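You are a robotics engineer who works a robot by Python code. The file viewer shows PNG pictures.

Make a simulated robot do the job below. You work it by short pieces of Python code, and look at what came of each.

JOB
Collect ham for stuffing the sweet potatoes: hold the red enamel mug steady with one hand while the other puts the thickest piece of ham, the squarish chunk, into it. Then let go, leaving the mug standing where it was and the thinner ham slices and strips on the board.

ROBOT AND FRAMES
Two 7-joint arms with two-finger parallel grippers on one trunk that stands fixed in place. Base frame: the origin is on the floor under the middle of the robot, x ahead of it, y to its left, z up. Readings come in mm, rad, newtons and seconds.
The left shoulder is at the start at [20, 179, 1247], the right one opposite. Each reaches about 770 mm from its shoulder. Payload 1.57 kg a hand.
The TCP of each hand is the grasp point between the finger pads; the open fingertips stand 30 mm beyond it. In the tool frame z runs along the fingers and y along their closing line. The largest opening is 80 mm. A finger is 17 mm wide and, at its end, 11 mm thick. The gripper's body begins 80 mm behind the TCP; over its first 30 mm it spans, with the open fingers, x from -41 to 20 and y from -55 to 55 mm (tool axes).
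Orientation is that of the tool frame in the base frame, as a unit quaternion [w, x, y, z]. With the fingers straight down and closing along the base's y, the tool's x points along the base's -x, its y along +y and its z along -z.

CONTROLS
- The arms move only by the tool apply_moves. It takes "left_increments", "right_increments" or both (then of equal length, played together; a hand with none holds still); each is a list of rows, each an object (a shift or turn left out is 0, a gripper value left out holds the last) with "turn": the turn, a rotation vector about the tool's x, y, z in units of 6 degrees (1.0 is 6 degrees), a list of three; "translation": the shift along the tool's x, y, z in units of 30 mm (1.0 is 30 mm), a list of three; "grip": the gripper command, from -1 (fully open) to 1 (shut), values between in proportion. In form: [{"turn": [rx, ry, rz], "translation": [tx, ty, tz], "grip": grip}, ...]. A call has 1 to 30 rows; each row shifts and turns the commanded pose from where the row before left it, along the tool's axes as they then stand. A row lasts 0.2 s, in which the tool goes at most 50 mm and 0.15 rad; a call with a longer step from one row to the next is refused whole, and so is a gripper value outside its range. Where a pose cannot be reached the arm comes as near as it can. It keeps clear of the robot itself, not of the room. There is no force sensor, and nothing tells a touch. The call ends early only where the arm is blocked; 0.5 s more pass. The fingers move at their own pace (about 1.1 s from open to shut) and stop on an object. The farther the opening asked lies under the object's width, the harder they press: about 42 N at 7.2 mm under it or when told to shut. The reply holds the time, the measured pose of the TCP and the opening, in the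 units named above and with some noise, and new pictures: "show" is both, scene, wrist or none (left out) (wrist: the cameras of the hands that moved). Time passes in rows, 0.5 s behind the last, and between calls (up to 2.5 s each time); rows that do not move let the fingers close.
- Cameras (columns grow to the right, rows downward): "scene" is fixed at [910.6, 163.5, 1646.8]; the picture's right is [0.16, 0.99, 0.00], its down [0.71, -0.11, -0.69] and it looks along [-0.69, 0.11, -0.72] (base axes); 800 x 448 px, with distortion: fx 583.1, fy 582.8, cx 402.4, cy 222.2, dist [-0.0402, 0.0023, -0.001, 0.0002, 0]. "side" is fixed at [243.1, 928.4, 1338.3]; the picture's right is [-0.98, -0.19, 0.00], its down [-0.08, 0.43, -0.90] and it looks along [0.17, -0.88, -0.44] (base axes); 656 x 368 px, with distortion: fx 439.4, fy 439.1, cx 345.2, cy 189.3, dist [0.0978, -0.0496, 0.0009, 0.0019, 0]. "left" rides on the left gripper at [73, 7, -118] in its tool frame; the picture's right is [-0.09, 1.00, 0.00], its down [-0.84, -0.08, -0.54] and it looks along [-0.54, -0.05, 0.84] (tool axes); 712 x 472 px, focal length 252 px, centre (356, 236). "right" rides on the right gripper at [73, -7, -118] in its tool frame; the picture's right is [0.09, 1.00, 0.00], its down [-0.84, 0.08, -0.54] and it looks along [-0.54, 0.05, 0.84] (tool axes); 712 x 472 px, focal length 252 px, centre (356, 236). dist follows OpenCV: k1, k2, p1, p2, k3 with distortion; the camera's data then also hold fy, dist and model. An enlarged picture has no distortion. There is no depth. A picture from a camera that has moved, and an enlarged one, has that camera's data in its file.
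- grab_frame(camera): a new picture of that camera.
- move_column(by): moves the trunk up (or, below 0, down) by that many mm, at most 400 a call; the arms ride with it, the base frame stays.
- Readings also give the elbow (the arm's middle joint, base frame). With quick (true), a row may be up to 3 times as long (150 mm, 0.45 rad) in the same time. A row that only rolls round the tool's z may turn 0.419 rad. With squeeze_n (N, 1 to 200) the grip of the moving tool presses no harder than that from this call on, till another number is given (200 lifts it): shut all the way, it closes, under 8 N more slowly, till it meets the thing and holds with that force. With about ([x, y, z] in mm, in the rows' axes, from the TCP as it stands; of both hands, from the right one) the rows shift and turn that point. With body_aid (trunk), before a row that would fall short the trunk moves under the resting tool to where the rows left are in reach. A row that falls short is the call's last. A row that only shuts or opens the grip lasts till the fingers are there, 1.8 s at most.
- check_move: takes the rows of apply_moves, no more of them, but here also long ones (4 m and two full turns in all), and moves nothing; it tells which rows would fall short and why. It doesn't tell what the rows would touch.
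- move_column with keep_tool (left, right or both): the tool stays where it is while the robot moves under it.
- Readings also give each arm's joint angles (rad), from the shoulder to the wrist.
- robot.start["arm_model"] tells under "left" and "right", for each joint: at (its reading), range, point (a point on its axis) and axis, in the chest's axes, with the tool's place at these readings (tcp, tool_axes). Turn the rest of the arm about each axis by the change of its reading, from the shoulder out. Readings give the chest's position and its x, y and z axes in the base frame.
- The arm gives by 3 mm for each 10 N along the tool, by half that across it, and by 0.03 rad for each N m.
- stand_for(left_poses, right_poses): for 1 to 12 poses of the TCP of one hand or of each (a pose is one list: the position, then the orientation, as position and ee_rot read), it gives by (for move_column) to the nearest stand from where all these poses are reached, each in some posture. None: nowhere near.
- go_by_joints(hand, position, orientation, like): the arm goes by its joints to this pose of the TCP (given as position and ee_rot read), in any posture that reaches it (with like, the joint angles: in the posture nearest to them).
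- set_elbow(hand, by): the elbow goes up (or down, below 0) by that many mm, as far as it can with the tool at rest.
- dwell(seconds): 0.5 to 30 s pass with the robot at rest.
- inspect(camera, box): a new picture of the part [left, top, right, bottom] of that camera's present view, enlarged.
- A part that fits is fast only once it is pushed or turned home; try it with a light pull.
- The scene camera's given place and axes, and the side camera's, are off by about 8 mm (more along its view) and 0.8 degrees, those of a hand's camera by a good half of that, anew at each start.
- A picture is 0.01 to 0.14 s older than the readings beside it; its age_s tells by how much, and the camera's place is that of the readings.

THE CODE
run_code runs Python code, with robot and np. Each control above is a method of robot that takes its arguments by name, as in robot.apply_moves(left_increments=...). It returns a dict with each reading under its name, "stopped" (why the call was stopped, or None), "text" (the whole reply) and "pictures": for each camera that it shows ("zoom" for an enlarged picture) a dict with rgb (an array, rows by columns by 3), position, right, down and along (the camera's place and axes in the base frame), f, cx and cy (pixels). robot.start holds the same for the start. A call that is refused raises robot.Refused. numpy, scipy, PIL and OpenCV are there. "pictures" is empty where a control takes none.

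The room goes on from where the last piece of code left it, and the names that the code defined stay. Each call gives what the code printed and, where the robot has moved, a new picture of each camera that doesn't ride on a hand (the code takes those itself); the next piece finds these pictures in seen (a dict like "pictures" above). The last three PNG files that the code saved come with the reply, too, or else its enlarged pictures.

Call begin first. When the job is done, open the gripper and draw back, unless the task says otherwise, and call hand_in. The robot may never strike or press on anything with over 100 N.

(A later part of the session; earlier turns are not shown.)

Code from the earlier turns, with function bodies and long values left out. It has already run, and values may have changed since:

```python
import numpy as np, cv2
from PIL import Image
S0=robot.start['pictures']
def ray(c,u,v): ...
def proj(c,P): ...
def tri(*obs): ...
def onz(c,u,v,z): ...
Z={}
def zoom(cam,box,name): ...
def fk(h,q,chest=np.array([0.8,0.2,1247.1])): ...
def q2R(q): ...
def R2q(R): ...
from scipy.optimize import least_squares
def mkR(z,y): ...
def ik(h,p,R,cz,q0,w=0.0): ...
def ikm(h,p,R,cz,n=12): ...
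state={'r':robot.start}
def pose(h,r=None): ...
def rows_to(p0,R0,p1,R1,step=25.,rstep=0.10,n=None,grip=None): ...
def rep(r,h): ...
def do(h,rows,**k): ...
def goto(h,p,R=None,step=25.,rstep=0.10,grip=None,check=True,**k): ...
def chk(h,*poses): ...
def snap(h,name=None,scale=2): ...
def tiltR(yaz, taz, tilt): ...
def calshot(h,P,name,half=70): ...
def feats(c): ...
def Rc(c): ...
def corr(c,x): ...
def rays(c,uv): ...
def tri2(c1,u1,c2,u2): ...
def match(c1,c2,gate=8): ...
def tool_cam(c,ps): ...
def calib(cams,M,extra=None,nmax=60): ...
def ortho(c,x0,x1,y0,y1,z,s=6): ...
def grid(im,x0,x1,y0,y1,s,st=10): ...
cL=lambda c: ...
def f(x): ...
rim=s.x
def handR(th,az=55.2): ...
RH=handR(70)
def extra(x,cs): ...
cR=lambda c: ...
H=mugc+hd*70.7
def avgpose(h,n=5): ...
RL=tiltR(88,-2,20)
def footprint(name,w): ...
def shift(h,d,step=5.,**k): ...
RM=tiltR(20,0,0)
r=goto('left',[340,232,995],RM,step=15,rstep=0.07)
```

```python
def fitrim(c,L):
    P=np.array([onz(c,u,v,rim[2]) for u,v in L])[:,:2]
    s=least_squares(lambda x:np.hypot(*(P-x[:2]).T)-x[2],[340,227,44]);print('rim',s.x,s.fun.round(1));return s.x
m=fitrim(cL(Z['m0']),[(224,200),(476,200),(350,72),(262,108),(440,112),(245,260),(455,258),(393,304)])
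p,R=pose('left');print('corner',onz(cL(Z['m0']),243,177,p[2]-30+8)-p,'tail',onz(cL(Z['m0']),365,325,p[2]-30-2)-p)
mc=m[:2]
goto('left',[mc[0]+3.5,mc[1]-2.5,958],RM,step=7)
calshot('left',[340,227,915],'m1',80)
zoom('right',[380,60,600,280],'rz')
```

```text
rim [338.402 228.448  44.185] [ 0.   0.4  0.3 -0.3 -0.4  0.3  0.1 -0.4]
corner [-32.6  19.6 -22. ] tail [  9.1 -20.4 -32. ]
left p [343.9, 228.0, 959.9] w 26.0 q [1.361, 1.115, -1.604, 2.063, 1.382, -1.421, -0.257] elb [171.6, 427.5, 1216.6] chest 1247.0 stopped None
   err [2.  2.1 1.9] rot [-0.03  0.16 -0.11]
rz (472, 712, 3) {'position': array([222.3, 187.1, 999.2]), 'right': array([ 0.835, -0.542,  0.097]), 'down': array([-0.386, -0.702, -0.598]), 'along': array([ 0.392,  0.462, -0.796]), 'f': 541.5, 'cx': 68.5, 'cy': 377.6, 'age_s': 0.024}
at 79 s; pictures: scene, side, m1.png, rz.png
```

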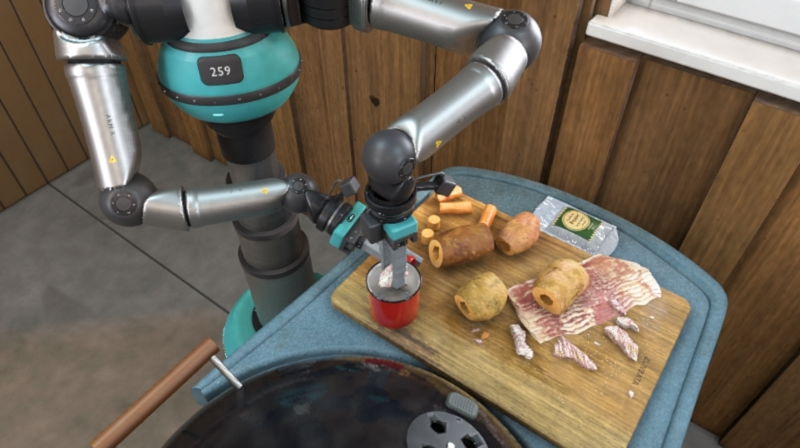

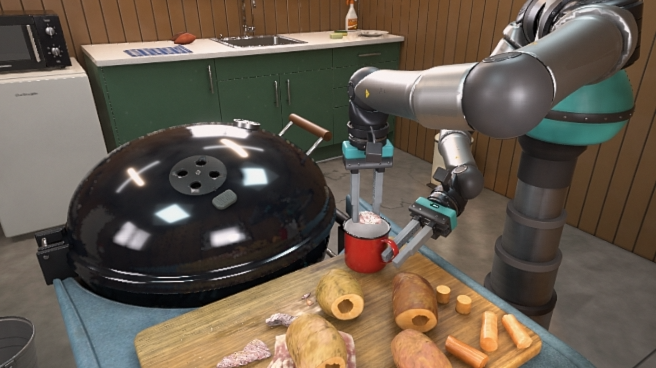

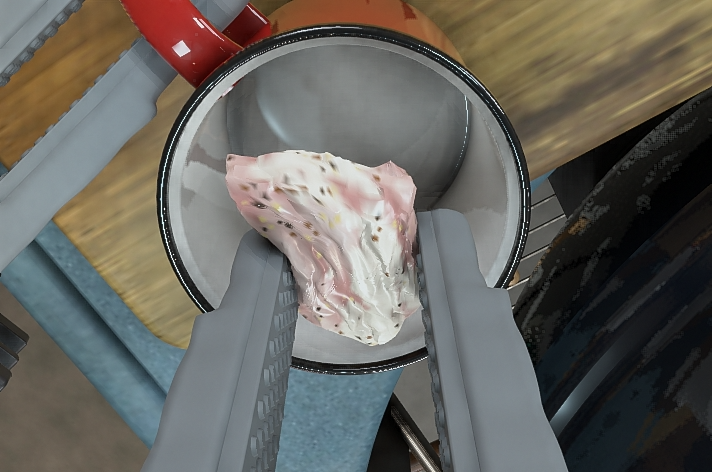

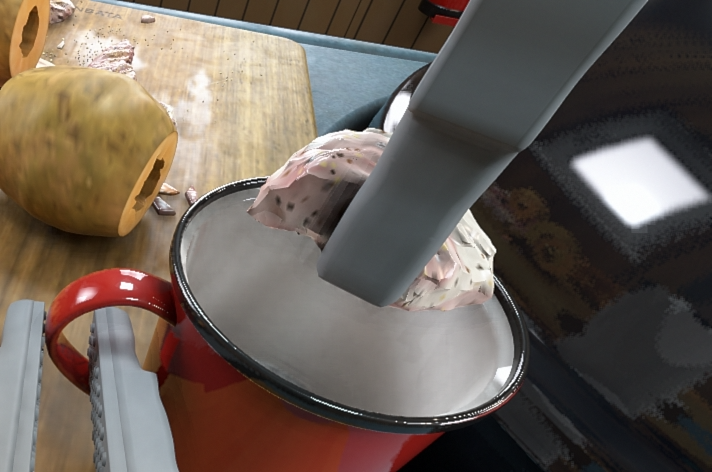

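```python
shift('left',[-1.5,-1.5,-35],5);rep(state['r'],'right')
calshot('left',[340,227,912],'m2',90)
zoom('side',[300,140,460,290],'s2')
zoom('right',[380,60,600,280],'rz')
```

```text
left p [341.3, 224.5, 922.3] w 26.0 q [1.34, 1.089, -1.698, 2.032, 1.319, -1.326, -0.243] elb [175.7, 422.7, 1204.7] chest 1243.6 stopped None
   tip [341.3 224.5 892.3]
right p [276.2, 253.5, 888.8] w 13.8 q [0.581, 0.086, -1.691, 1.677, -0.539, -0.768, -1.895] elb [175.3, -176.7, 997.6] chest 1243.6 stopped None
s2 (373, 656, 3) {'position': array([ 243.1,  928.4, 1338.3]), 'right': array([-0.981, -0.193,  0.   ]), 'down': array([-0.084,  0.427, -0.9  ]), 'along': array([ 0.174, -0.883, -0.436]), 'f': 1097.2, 'cx': 242.2, 'cy': 123.0, 'age_s': 0.029}
rz (472, 712, 3) {'position': array([222.3, 187.1, 999.2]), 'right': array([ 0.835, -0.541,  0.097]), 'down': array([-0.386, -0.703, -0.598]), 'along': array([ 0.392,  0.462, -0.795]), 'f': 541.5, 'cx': 68.5, 'cy': 377.6, 'age_s': 0.043}
at 84 s; pictures: scene, side, m2.png, s2.png, rz.png
```

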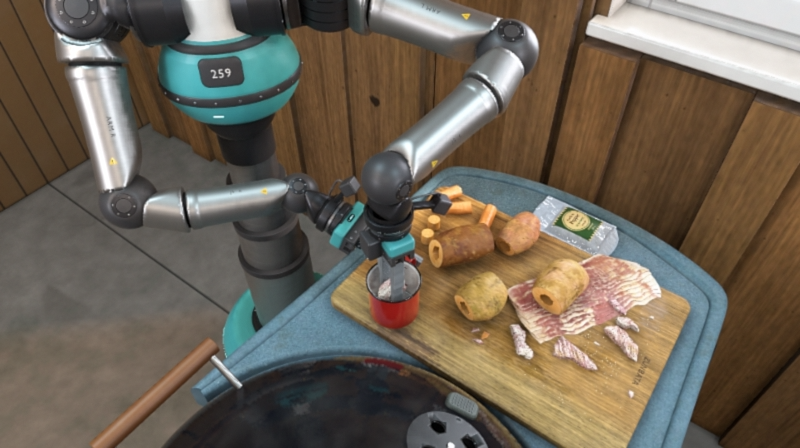

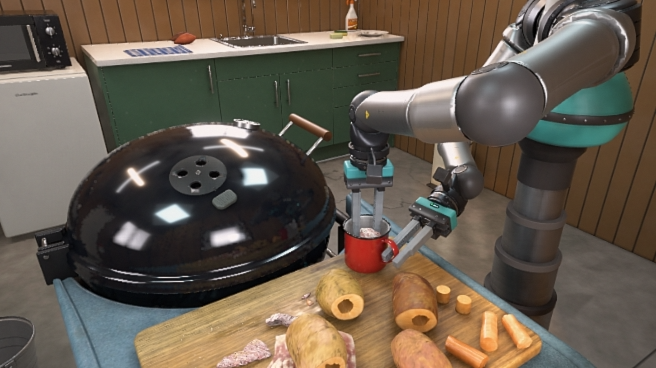

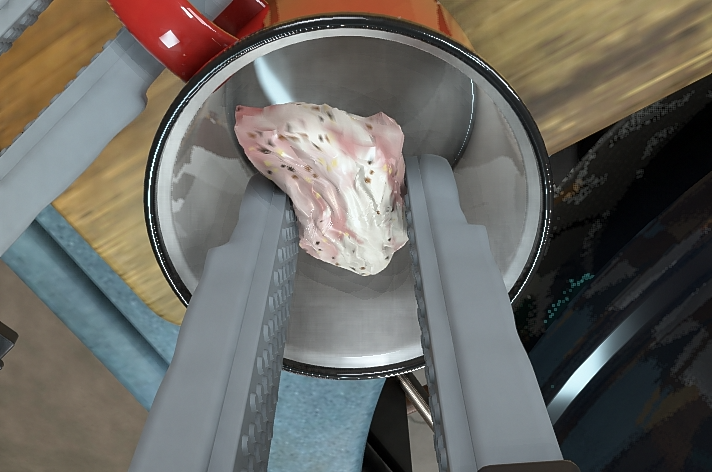

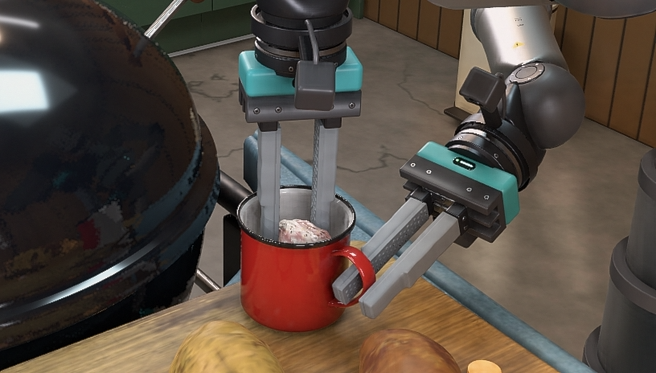

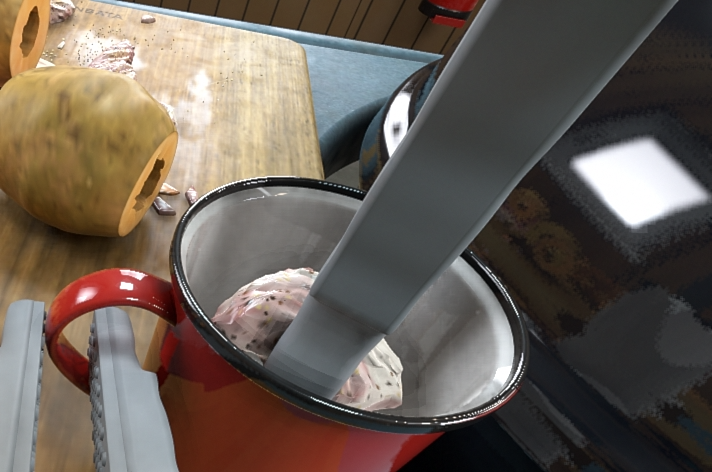

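```python
m=fitrim(cL(Z['m2']),[(143,210),(553,210),(345,13),(350,380),(200,72),(490,70),(180,300),(515,300)])
p,R=pose('left');print('offset tool',R.T@np.r_[p[:2]-m[:2],0])
shift('left',[-1.5,1.5,-35],5);rep(state['r'],'right')
calshot('left',[340,227,912],'m3',110)
zoom('side',[300,140,460,290],'s2')
zoom('scene',[320,190,480,340],'s3')
```

```text
rim [338.728 227.839  44.293] [ 0.1  0.4  0.4  0.3 -0.3 -0.3 -0.1 -0.5]
offset tool [-4.018  1.272 -0.003]
left p [340.9, 225.1, 888.2] w 26.0 q [1.267, 1.059, -1.724, 1.977, 1.255, -1.255, -0.244] elb [178.8, 420.6, 1189.6] chest 1243.6 stopped None
   tip [340.9 225.1 858.2]
right p [276.1, 253.5, 888.8] w 13.8 q [0.581, 0.086, -1.691, 1.677, -0.539, -0.768, -1.895] elb [175.3, -176.7, 997.6] chest 1243.6 stopped None
s2 (373, 656, 3) {'position': array([ 243.1,  928.4, 1338.3]), 'right': array([-0.981, -0.193,  0.   ]), 'down': array([-0.084,  0.427, -0.9  ]), 'along': array([ 0.174, -0.883, -0.436]), 'f': 1097.2, 'cx': 242.2, 'cy': 123.0, 'age_s': 0.044}
s3 (448, 800, 3) {'position': array([ 910.6,  163.5, 1646.8]), 'right': array([0.156, 0.988, 0.   ]), 'down': array([ 0.712, -0.112, -0.694]), 'along': array([-0.685,  0.108, -0.72 ]), 'f': 1735.8, 'cx': 407.1, 'cy': 96.0, 'age_s': 0.035}
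at 90 s; pictures: scene, side, m3.png, s2.png, s3.png
```

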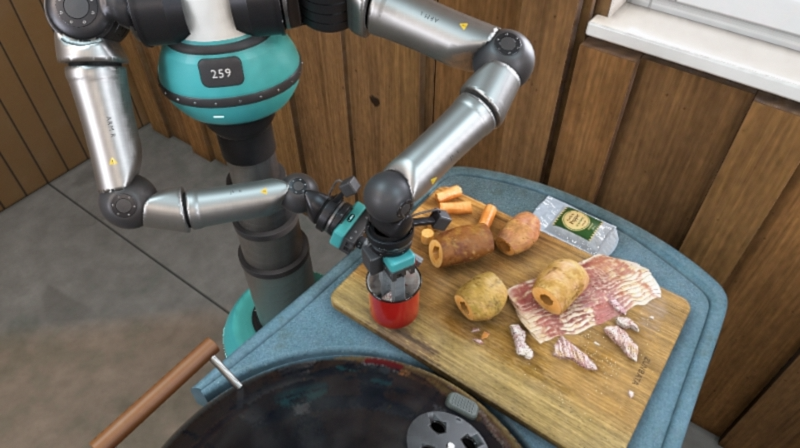

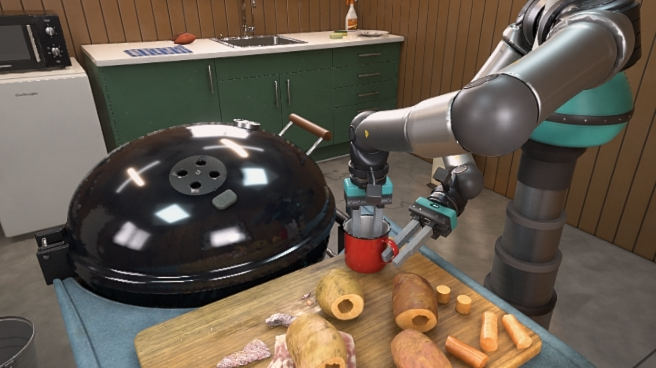

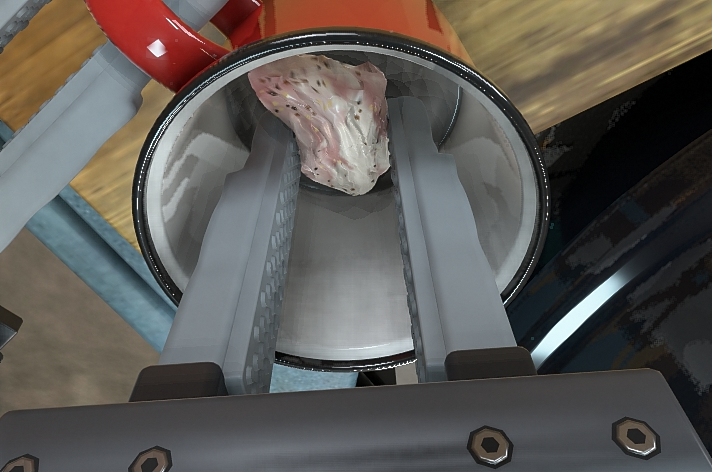

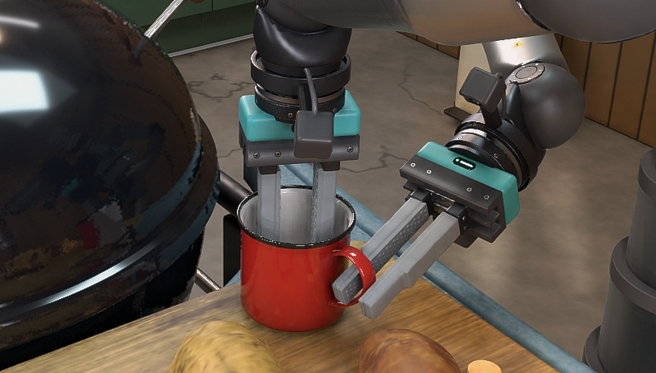

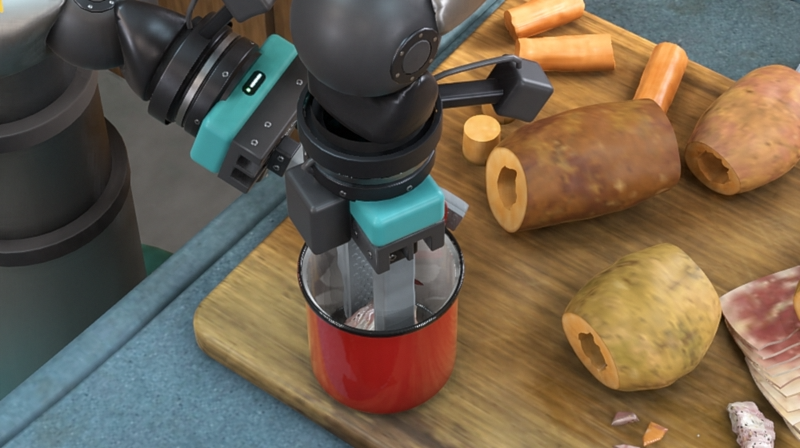

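```python
m=fitrim(cL(Z['m3']),[(132,208),(551,200),(340,29),(345,372),(190,88),(490,86),(170,297),(515,297)])
p,R=pose('left');o=R.T@np.r_[p[:2]-m[:2],0];print('offset tool',o)
shift('left',R@np.array([-1-o[0],-o[1],3]),3)
r=do('left',[{'grip':1-33/40},{}]);rep(r,'left')
r=do('left',[{'grip':1-39/40},{},{},{}]);rep(r,'left');rep(r,'right')
calshot('left',[340,227,905],'m4',110)
zoom('side',[300,140,460,290],'s2')
```

```text
rim [338.431 225.445  44.936] [ 0.2  0.1  0.6  0.1 -0.4 -0.4 -0.2 -0.1]
offset tool [-1.161  2.207  0.002]
left p [337.7, 225.9, 884.5] w 26.0 q [1.26, 1.066, -1.726, 1.986, 1.246, -1.25, -0.237] elb [175.1, 419.7, 1189.2] chest 1243.6 stopped None
   tip [337.7 226.  854.5]
left p [337.7, 226.2, 885.3] w 33.2 q [1.258, 1.065, -1.728, 1.984, 1.243, -1.246, -0.237] elb [175.1, 419.7, 1189.2] chest 1243.6 stopped None
left p [338.0, 226.3, 885.4] w 39.0 q [1.258, 1.065, -1.728, 1.984, 1.244, -1.248, -0.237] elb [175.1, 419.7, 1189.2] chest 1243.6 stopped None
right p [275.9, 253.6, 888.8] w 13.6 q [0.581, 0.086, -1.691, 1.677, -0.539, -0.768, -1.895] elb [175.3, -176.7, 997.6] chest 1243.6 stopped None
s2 (373, 656, 3) {'position': array([ 243.1,  928.4, 1338.3]), 'right': array([-0.981, -0.193,  0.   ]), 'down': array([-0.084,  0.427, -0.9  ]), 'along': array([ 0.174, -0.883, -0.436]), 'f': 1097.2, 'cx': 242.2, 'cy': 123.0, 'age_s': 0.036}
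at 96 s; pictures: scene, side, m4.png, s2.png
```

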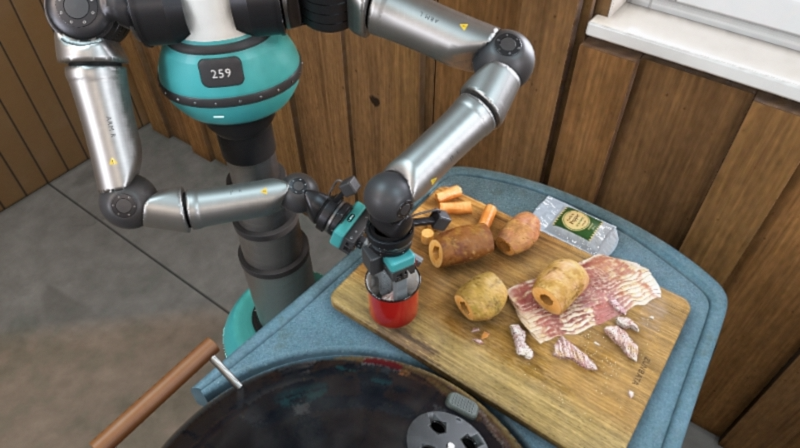

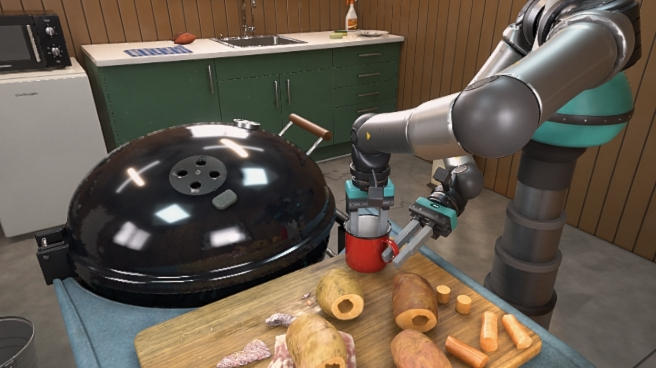

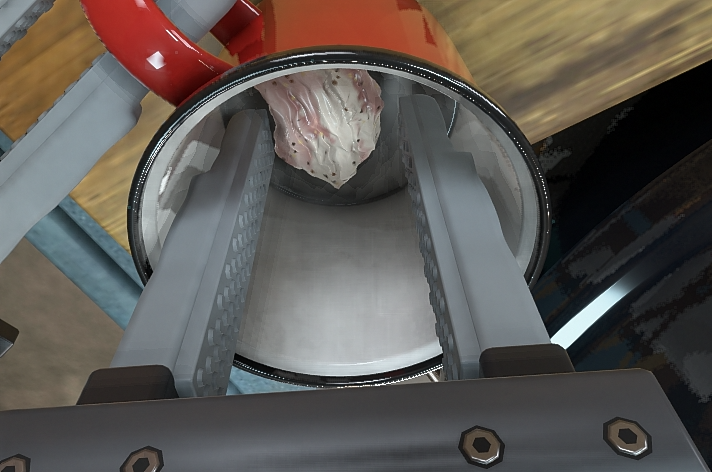

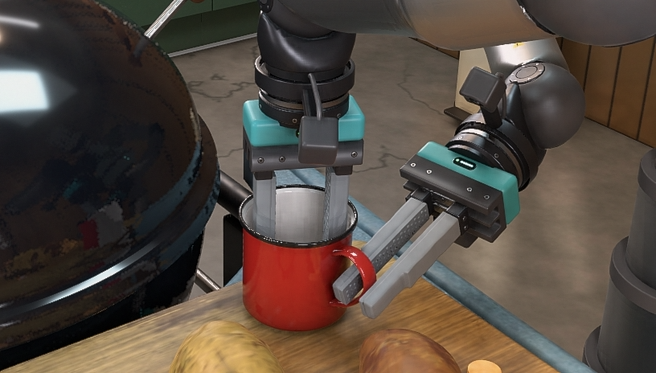

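```python
r=do('left',[{'grip':1-34.5/40}]);rep(r,'left')
shift('left',[0,0,12],3)
calshot('left',[340,227,905],'m5',110)
zoom('side',[300,140,460,290],'s2')
```

```text
left p [337.5, 226.0, 885.4] w 36.1 q [1.258, 1.065, -1.728, 1.984, 1.246, -1.248, -0.237] elb [175.1, 419.7, 1189.2] chest 1243.6 stopped None
left p [338.4, 223.9, 896.6] w 34.4 q [1.279, 1.075, -1.712, 2.007, 1.264, -1.276, -0.236] elb [175.2, 418.4, 1194.5] chest 1243.6 stopped None
   tip [338.4 224.  866.6]
s2 (373, 656, 3) {'position': array([ 243.1,  928.4, 1338.3]), 'right': array([-0.981, -0.193,  0.   ]), 'down': array([-0.084,  0.427, -0.9  ]), 'along': array([ 0.174, -0.883, -0.436]), 'f': 1097.2, 'cx': 242.2, 'cy': 123.0, 'age_s': 0.034}
at 101 s; pictures: scene, side, m5.png, s2.png
```

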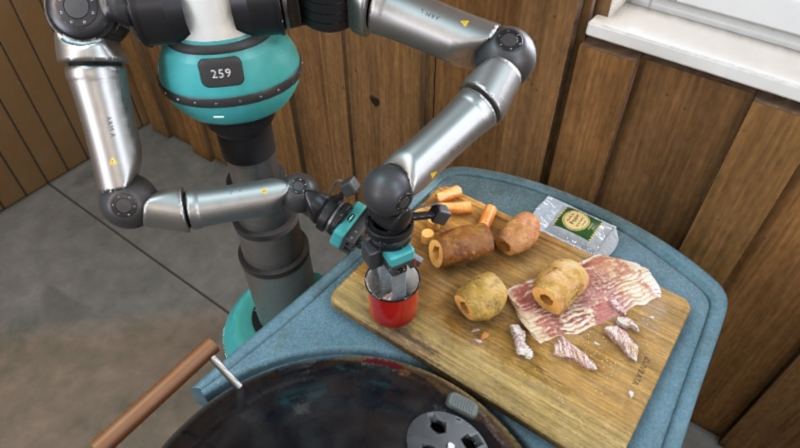

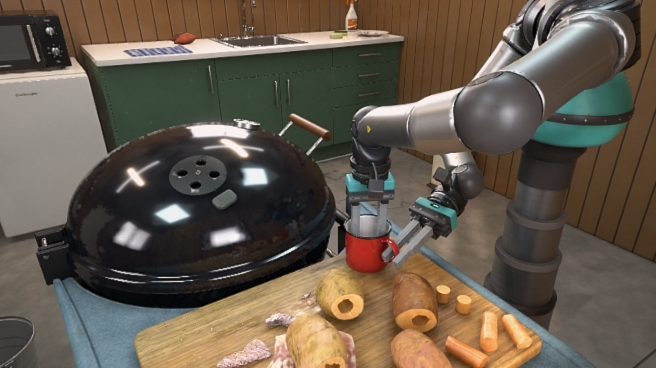

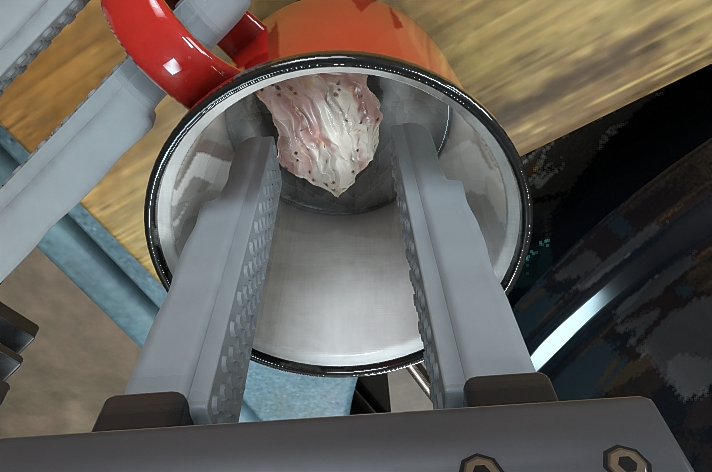

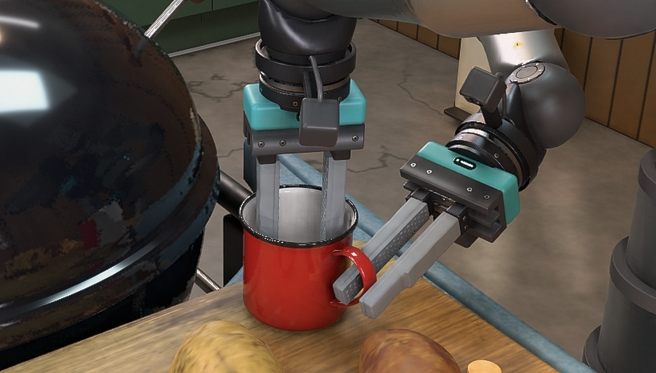

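```python
r=do('left',[{'grip':1-24/40}]);rep(r,'left')
shift('left',[0,0,70],7)
shift('left',[0,0,50],12)
r=do('left',[{'grip':-1}]);rep(r,'right')
calshot('left',[340,227,890],'m6',80)
zoom('side',[335,200,425,280],'s2')
zoom('scene',[340,230,460,340],'s3')
```

```text
left p [338.2, 224.4, 896.7] w 25.2 q [1.279, 1.077, -1.712, 2.009, 1.264, -1.278, -0.236] elb [177.4, 422.5, 1194.3] chest 1243.6 stopped None
left p [338.6, 223.3, 967.1] w 23.9 q [1.401, 1.126, -1.616, 2.103, 1.403, -1.44, -0.236] elb [168.0, 430.1, 1218.5] chest 1243.6 stopped None
   tip [338.6 223.4 937.1]
left p [337.4, 227.2, 1016.7] w 23.9 q [1.48, 1.147, -1.538, 2.126, 1.508, -1.55, -0.244] elb [163.6, 431.5, 1235.6] chest 1246.4 stopped None
   tip [337.4 227.3 986.7]
right p [275.7, 251.8, 888.9] w 13.0 q [0.567, 0.089, -1.679, 1.667, -0.553, -0.749, -1.897] elb [174.0, -178.3, 996.4] chest 1246.6 stopped None
s2 (373, 656, 3) {'position': array([ 243.1,  928.4, 1338.3]), 'right': array([-0.981, -0.193,  0.   ]), 'down': array([-0.084,  0.427, -0.9  ]), 'along': array([ 0.174, -0.883, -0.436]), 'f': 2057.6, 'cx': 165.8, 'cy': -50.1, 'age_s': 0.023}
s3 (448, 800, 3) {'position': array([ 910.6,  163.5, 1646.8]), 'right': array([0.156, 0.988, 0.   ]), 'down': array([ 0.712, -0.112, -0.694]), 'along': array([-0.685,  0.108, -0.72 ]), 'f': 2366.4, 'cx': 409.7, 'cy': -31.9, 'age_s': 0.02}
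at 111 s; pictures: scene, side, m6.png, s2.png, s3.png
```

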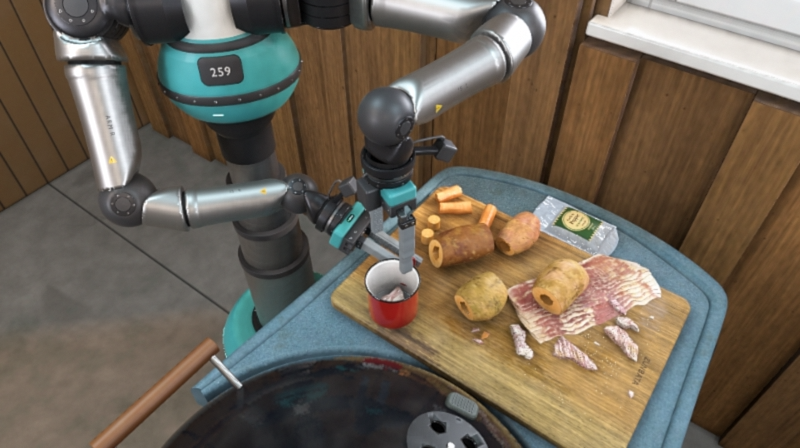

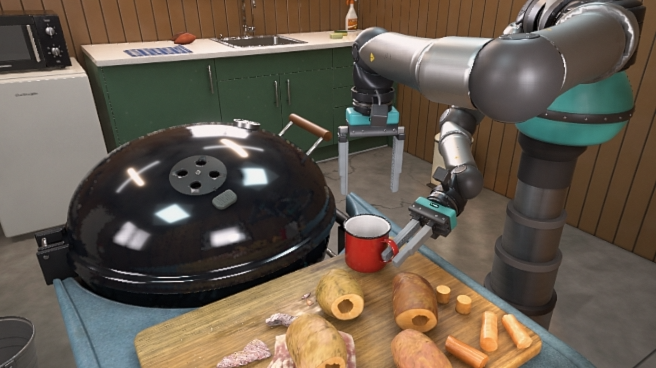

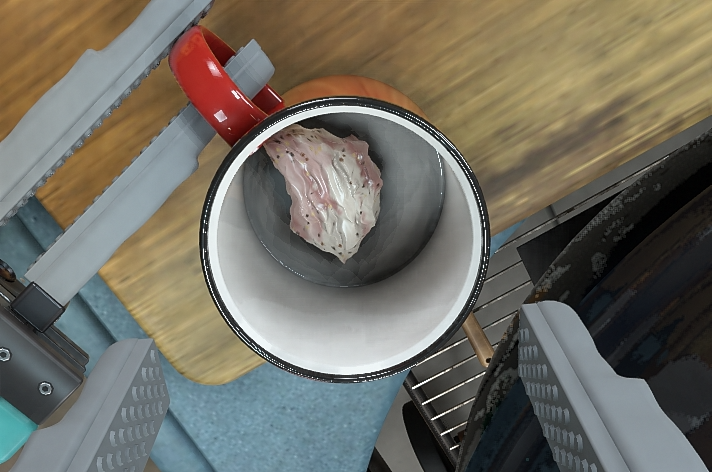

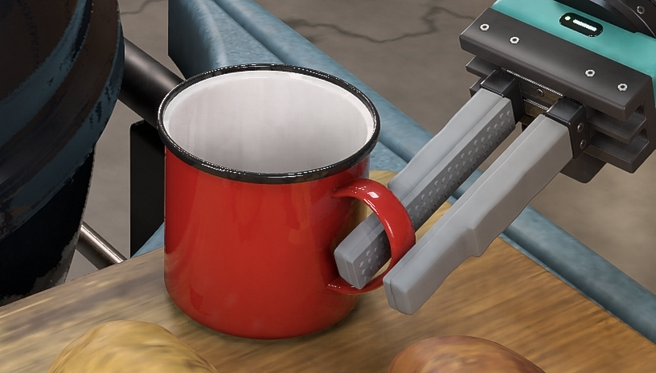

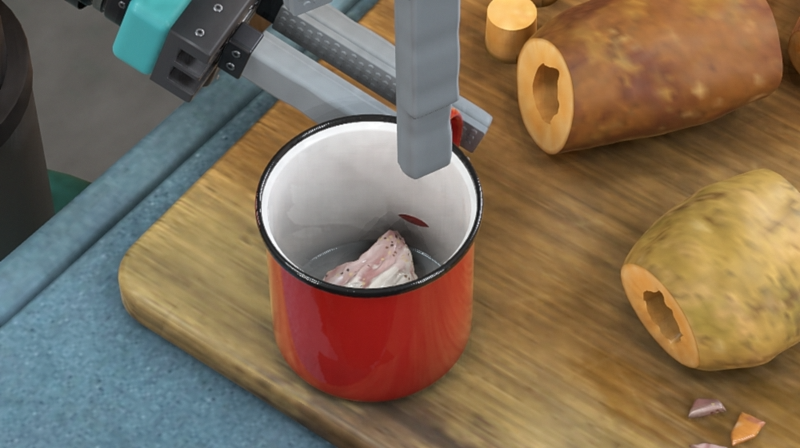

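```python
r=do('right',[{'grip':1-19.5/40},{},{}]);rep(r,'right')
calshot('right',H,'h8',55)
calshot('left',[300,255,890],'m7',50)
zoom('side',[335,200,425,280],'s2')
```

```text
right p [276.6, 251.3, 888.5] w 19.1 q [0.567, 0.089, -1.677, 1.667, -0.546, -0.745, -1.894] elb [177.3, -178.3, 999.3] chest 1246.6 stopped None
s2 (373, 656, 3) {'position': array([ 243.1,  928.4, 1338.3]), 'right': array([-0.981, -0.193,  0.   ]), 'down': array([-0.084,  0.427, -0.9  ]), 'along': array([ 0.174, -0.883, -0.436]), 'f': 2057.6, 'cx': 165.8, 'cy': -50.1, 'age_s': 0.047}
at 115 s; pictures: scene, side, h8.png, m7.png, s2.png
```

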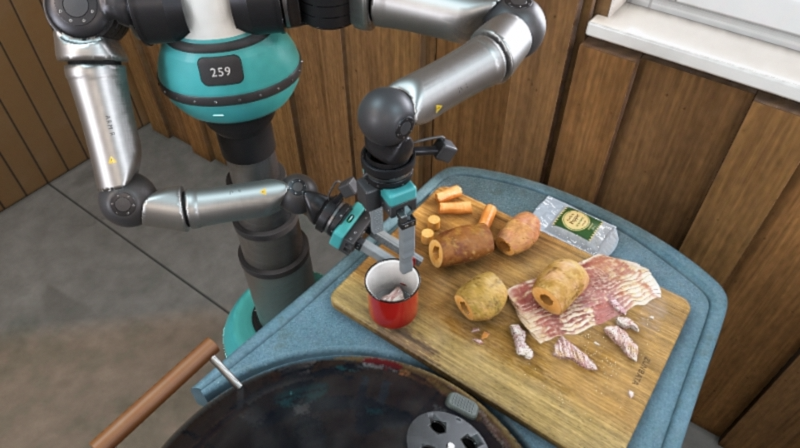

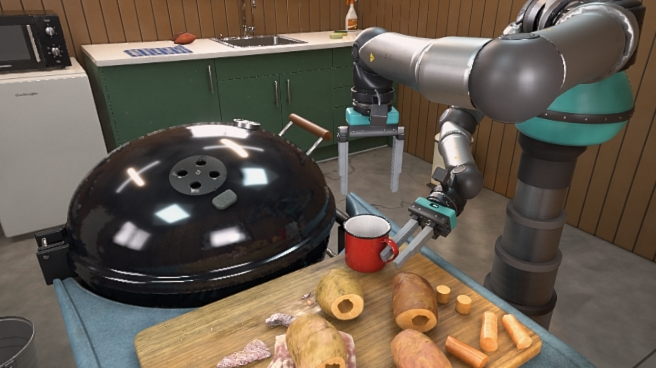

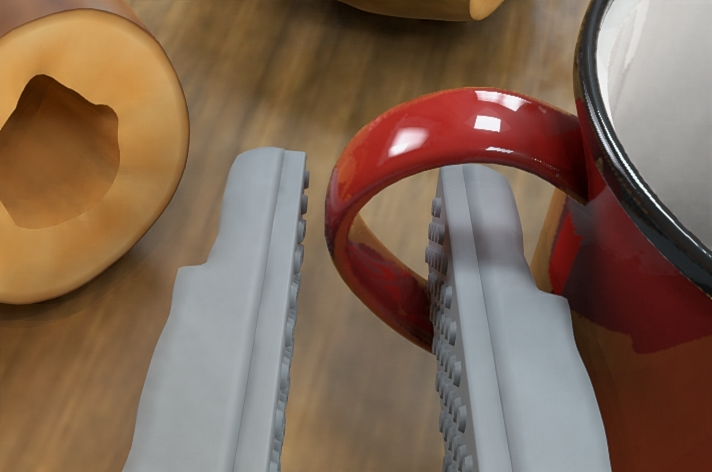

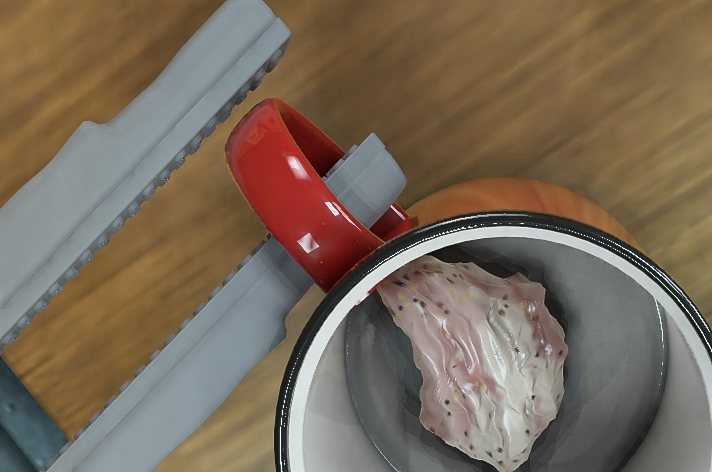

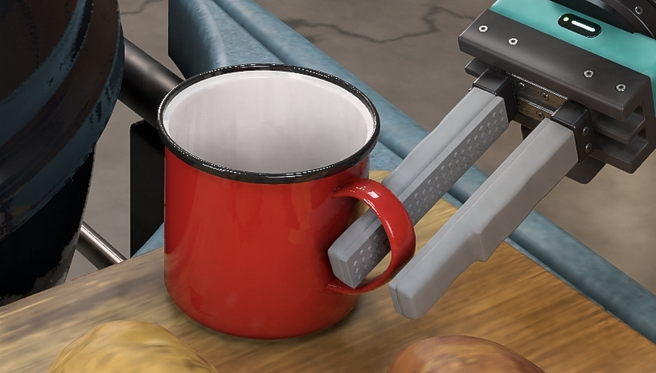

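```python
r=do('right',[{'translation':[0.5/30,0,-3/30]}]*3+[{'translation':[0,0,-4/30]}]*9);rep(r,'right')
calshot('right',H,'h9',70)
calshot('left',[320,240,890],'m8',90)
zoom('side',[335,200,425,280],'s2')
```

```text
right p [251.7, 217.7, 905.0] w 19.1 q [0.552, 0.206, -1.705, 1.871, -0.553, -0.833, -1.932] elb [172.2, -207.9, 999.8] chest 1246.6 stopped None
s2 (373, 656, 3) {'position': array([ 243.1,  928.4, 1338.3]), 'right': array([-0.981, -0.193,  0.   ]), 'down': array([-0.084,  0.427, -0.9  ]), 'along': array([ 0.174, -0.883, -0.436]), 'f': 2057.6, 'cx': 165.8, 'cy': -50.1, 'age_s': 0.033}
at 122 s; pictures: scene, side, h9.png, m8.png, s2.png
```

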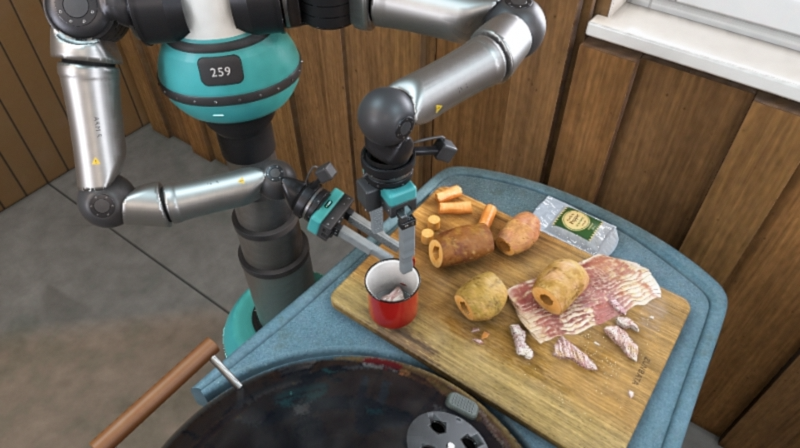

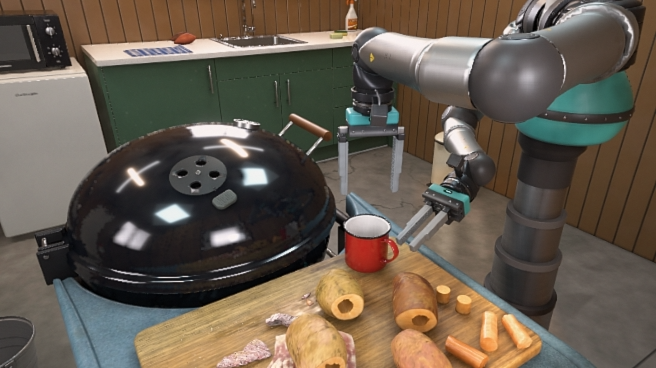

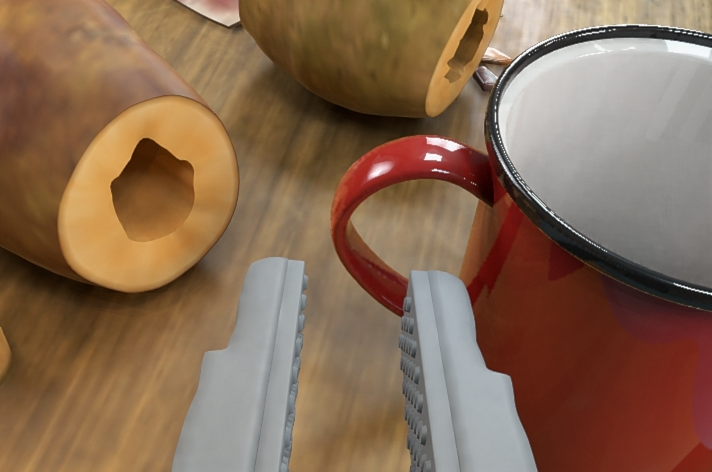

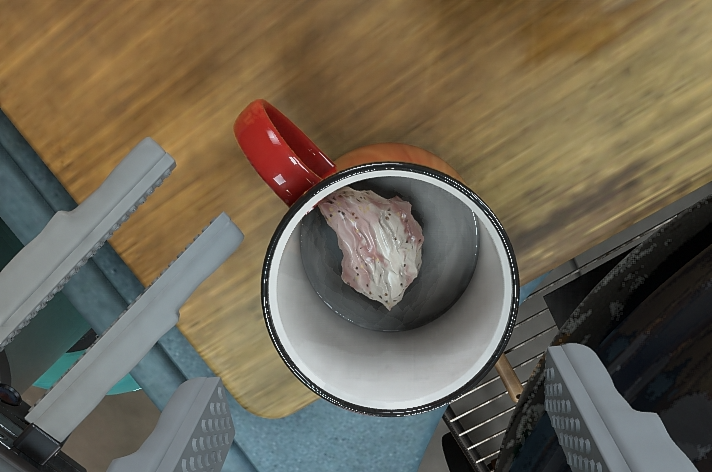

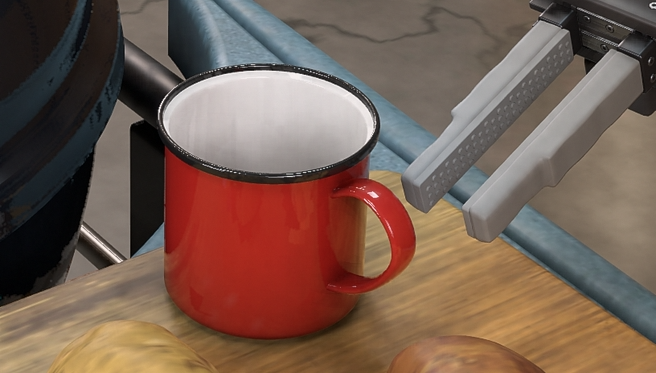

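```python
goto('left',[360,300,1090],RM,step=20)
goto('left',[385,410,1170],tiltR(90,0,0),step=20)
chk('right',([260,215,975],RH),([305,160,1025],handR(70,48)),([350,70,1110],handR(70,25)))
goto('right',[260,215,975],RH,step=12)
goto('right',[305,160,1025],handR(70,48),step=15)
r=do('right',[{'grip':-1}],squeeze_n=200);rep(r,'right')
```

```text
left p [359.8, 300.1, 1093.0] w 79.8 q [1.611, 1.258, -1.436, 1.936, 1.649, -1.719, -0.539] elb [136.5, 447.7, 1256.5] chest 1250.5 stopped None
   err [-0.2  0.1  3. ] rot [ 0.08 -0.48  0.21]
left p [385.0, 409.7, 1169.0] w 79.8 q [1.794, 1.243, -1.414, 1.491, 1.613, -1.948, 0.267] elb [138.1, 446.2, 1279.2] chest 1248.6 stopped None
   err [ 0.  -0.3 -1. ] rot [-0.23  0.11 -0.23]
every row is in reach
right p [261.1, 214.9, 975.0] w 19.1 q [0.682, 0.201, -1.663, 2.079, -0.335, -1.009, -2.054] elb [203.8, -211.8, 1021.1] chest 1248.6 stopped None
   err [ 1.1 -0.1  0. ] rot [ 0.27 -0.26 -0.12]
right p [303.8, 161.3, 1024.7] w 19.1 q [0.763, 0.321, -1.552, 2.265, -0.222, -1.164, -2.066] elb [218.5, -242.6, 1043.7] chest 1248.6 stopped None
   err [-1.2  1.3 -0.3] rot [-0.34 -0.21  0.32]
right p [304.0, 161.3, 1024.9] w 79.5 q [0.764, 0.321, -1.552, 2.265, -0.222, -1.164, -2.066] elb [218.5, -242.6, 1043.7] chest 1248.6 stopped None
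at 134 s; pictures: scene, side
```

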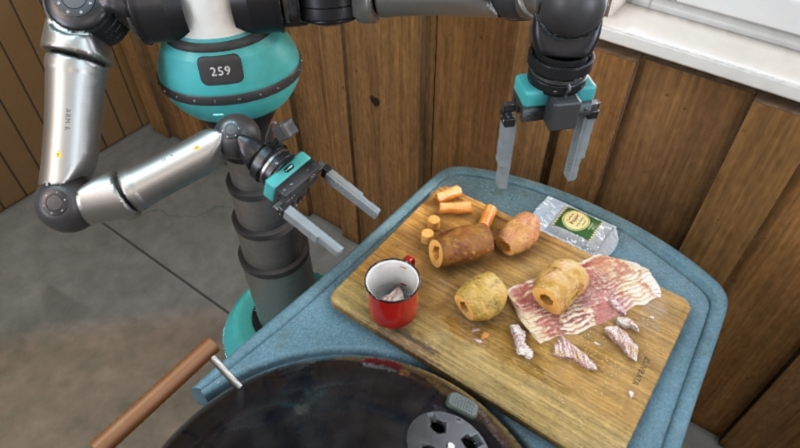

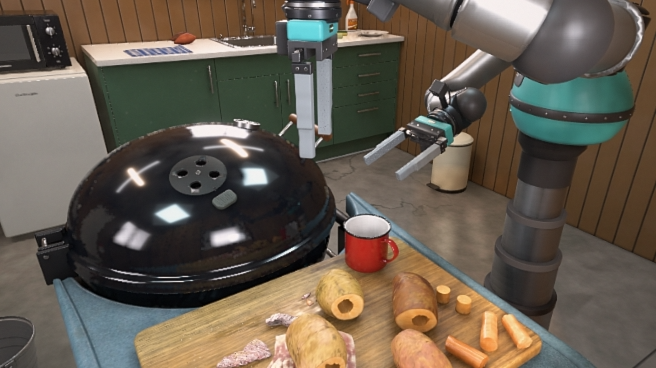

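```python
goto('right',[350,70,1110],handR(70,25),step=15)
r=robot.dwell(seconds=2);state['r']=r
now=robot.grab_frame(camera='scene')['pictures']['scene']['rgb'];a=S0['scene']['rgb']
cr=lambda im:cv2.resize(im[160:448,320:730],None,fx=2,fy=2,interpolation=cv2.INTER_CUBIC)
d=np.clip(np.abs(now.astype(int)-a.astype(int))*3,0,255).astype('u1')
Image.fromarray(np.hstack([cr(now),cr(d)])).save('cmp.png')
m=fitrim(cL(Z['m8']),[(261,295),(520,288),(385,161),(390,416),(297,200),(480,196),(300,380),(482,378)]);print('mug shift',m[:2]-rim[:2])
zoom('left',[150,0,560,270],'fin')
```

```text
right p [349.0, 70.6, 1108.8] w 79.5 q [0.836, 0.332, -1.337, 2.492, -0.162, -1.682, -2.068] elb [234.8, -246.7, 1062.5] chest 1248.6 stopped None
   err [-1.   0.6 -1.2] rot [ 0.08  0.27 -0.23]
rim [338.263 226.113  44.424] [ 0.   0.1 -0.1  0.  -0.   0.1  0.1 -0.2]
mug shift [-4.285  1.153]
fin (472, 712, 3) {'position': array([ 309.8,  416. , 1286.7]), 'right': array([0.088, 0.996, 0.004]), 'down': array([ 0.838, -0.077,  0.54 ]), 'along': array([ 0.538, -0.044, -0.842]), 'f': 438.3, 'cx': 357.7, 'cy': 409.8, 'age_s': 0.022}
at 142 s; pictures: scene, side, cmp.png, fin.png
```

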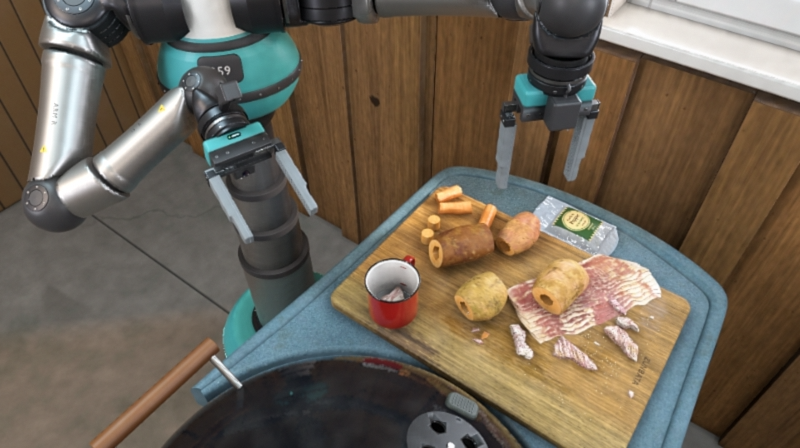

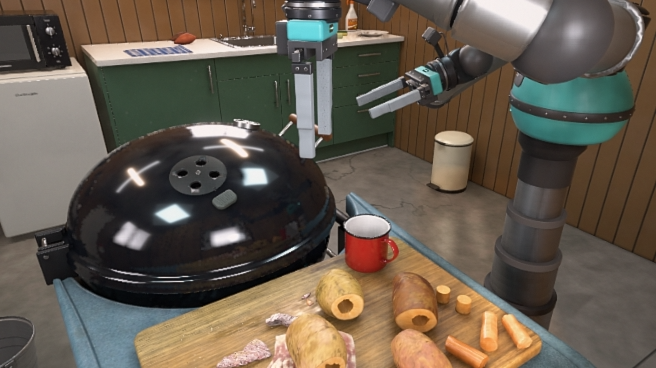

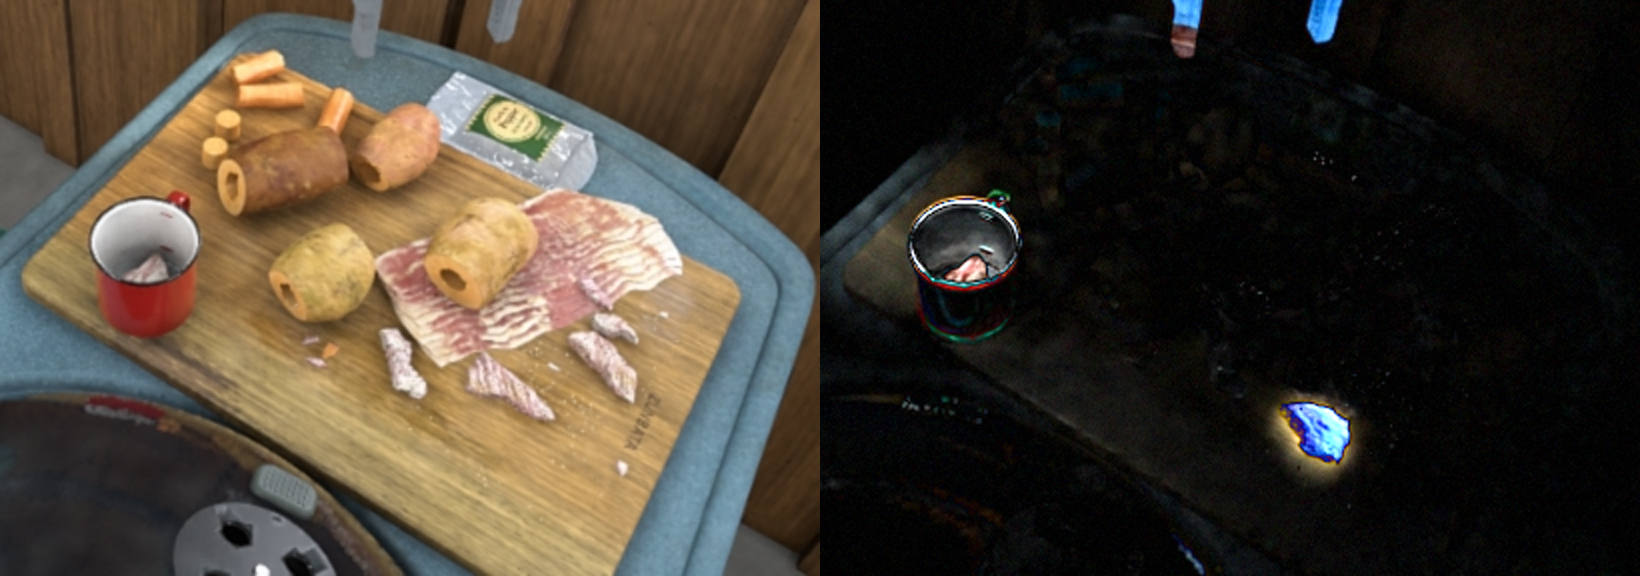

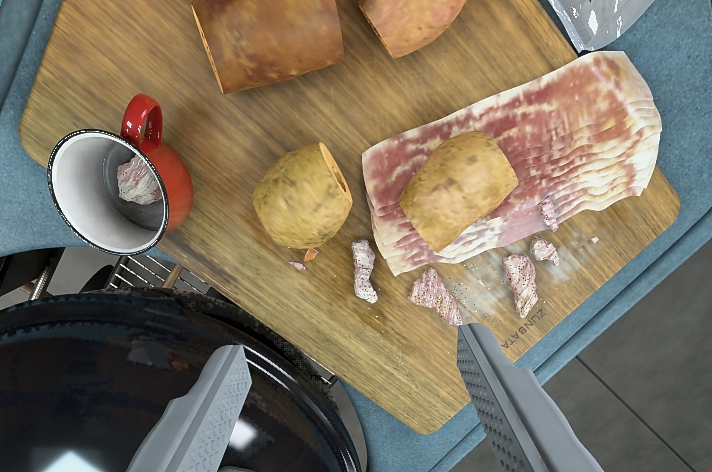

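Request:
hand_in()

```text
Handed in.
```

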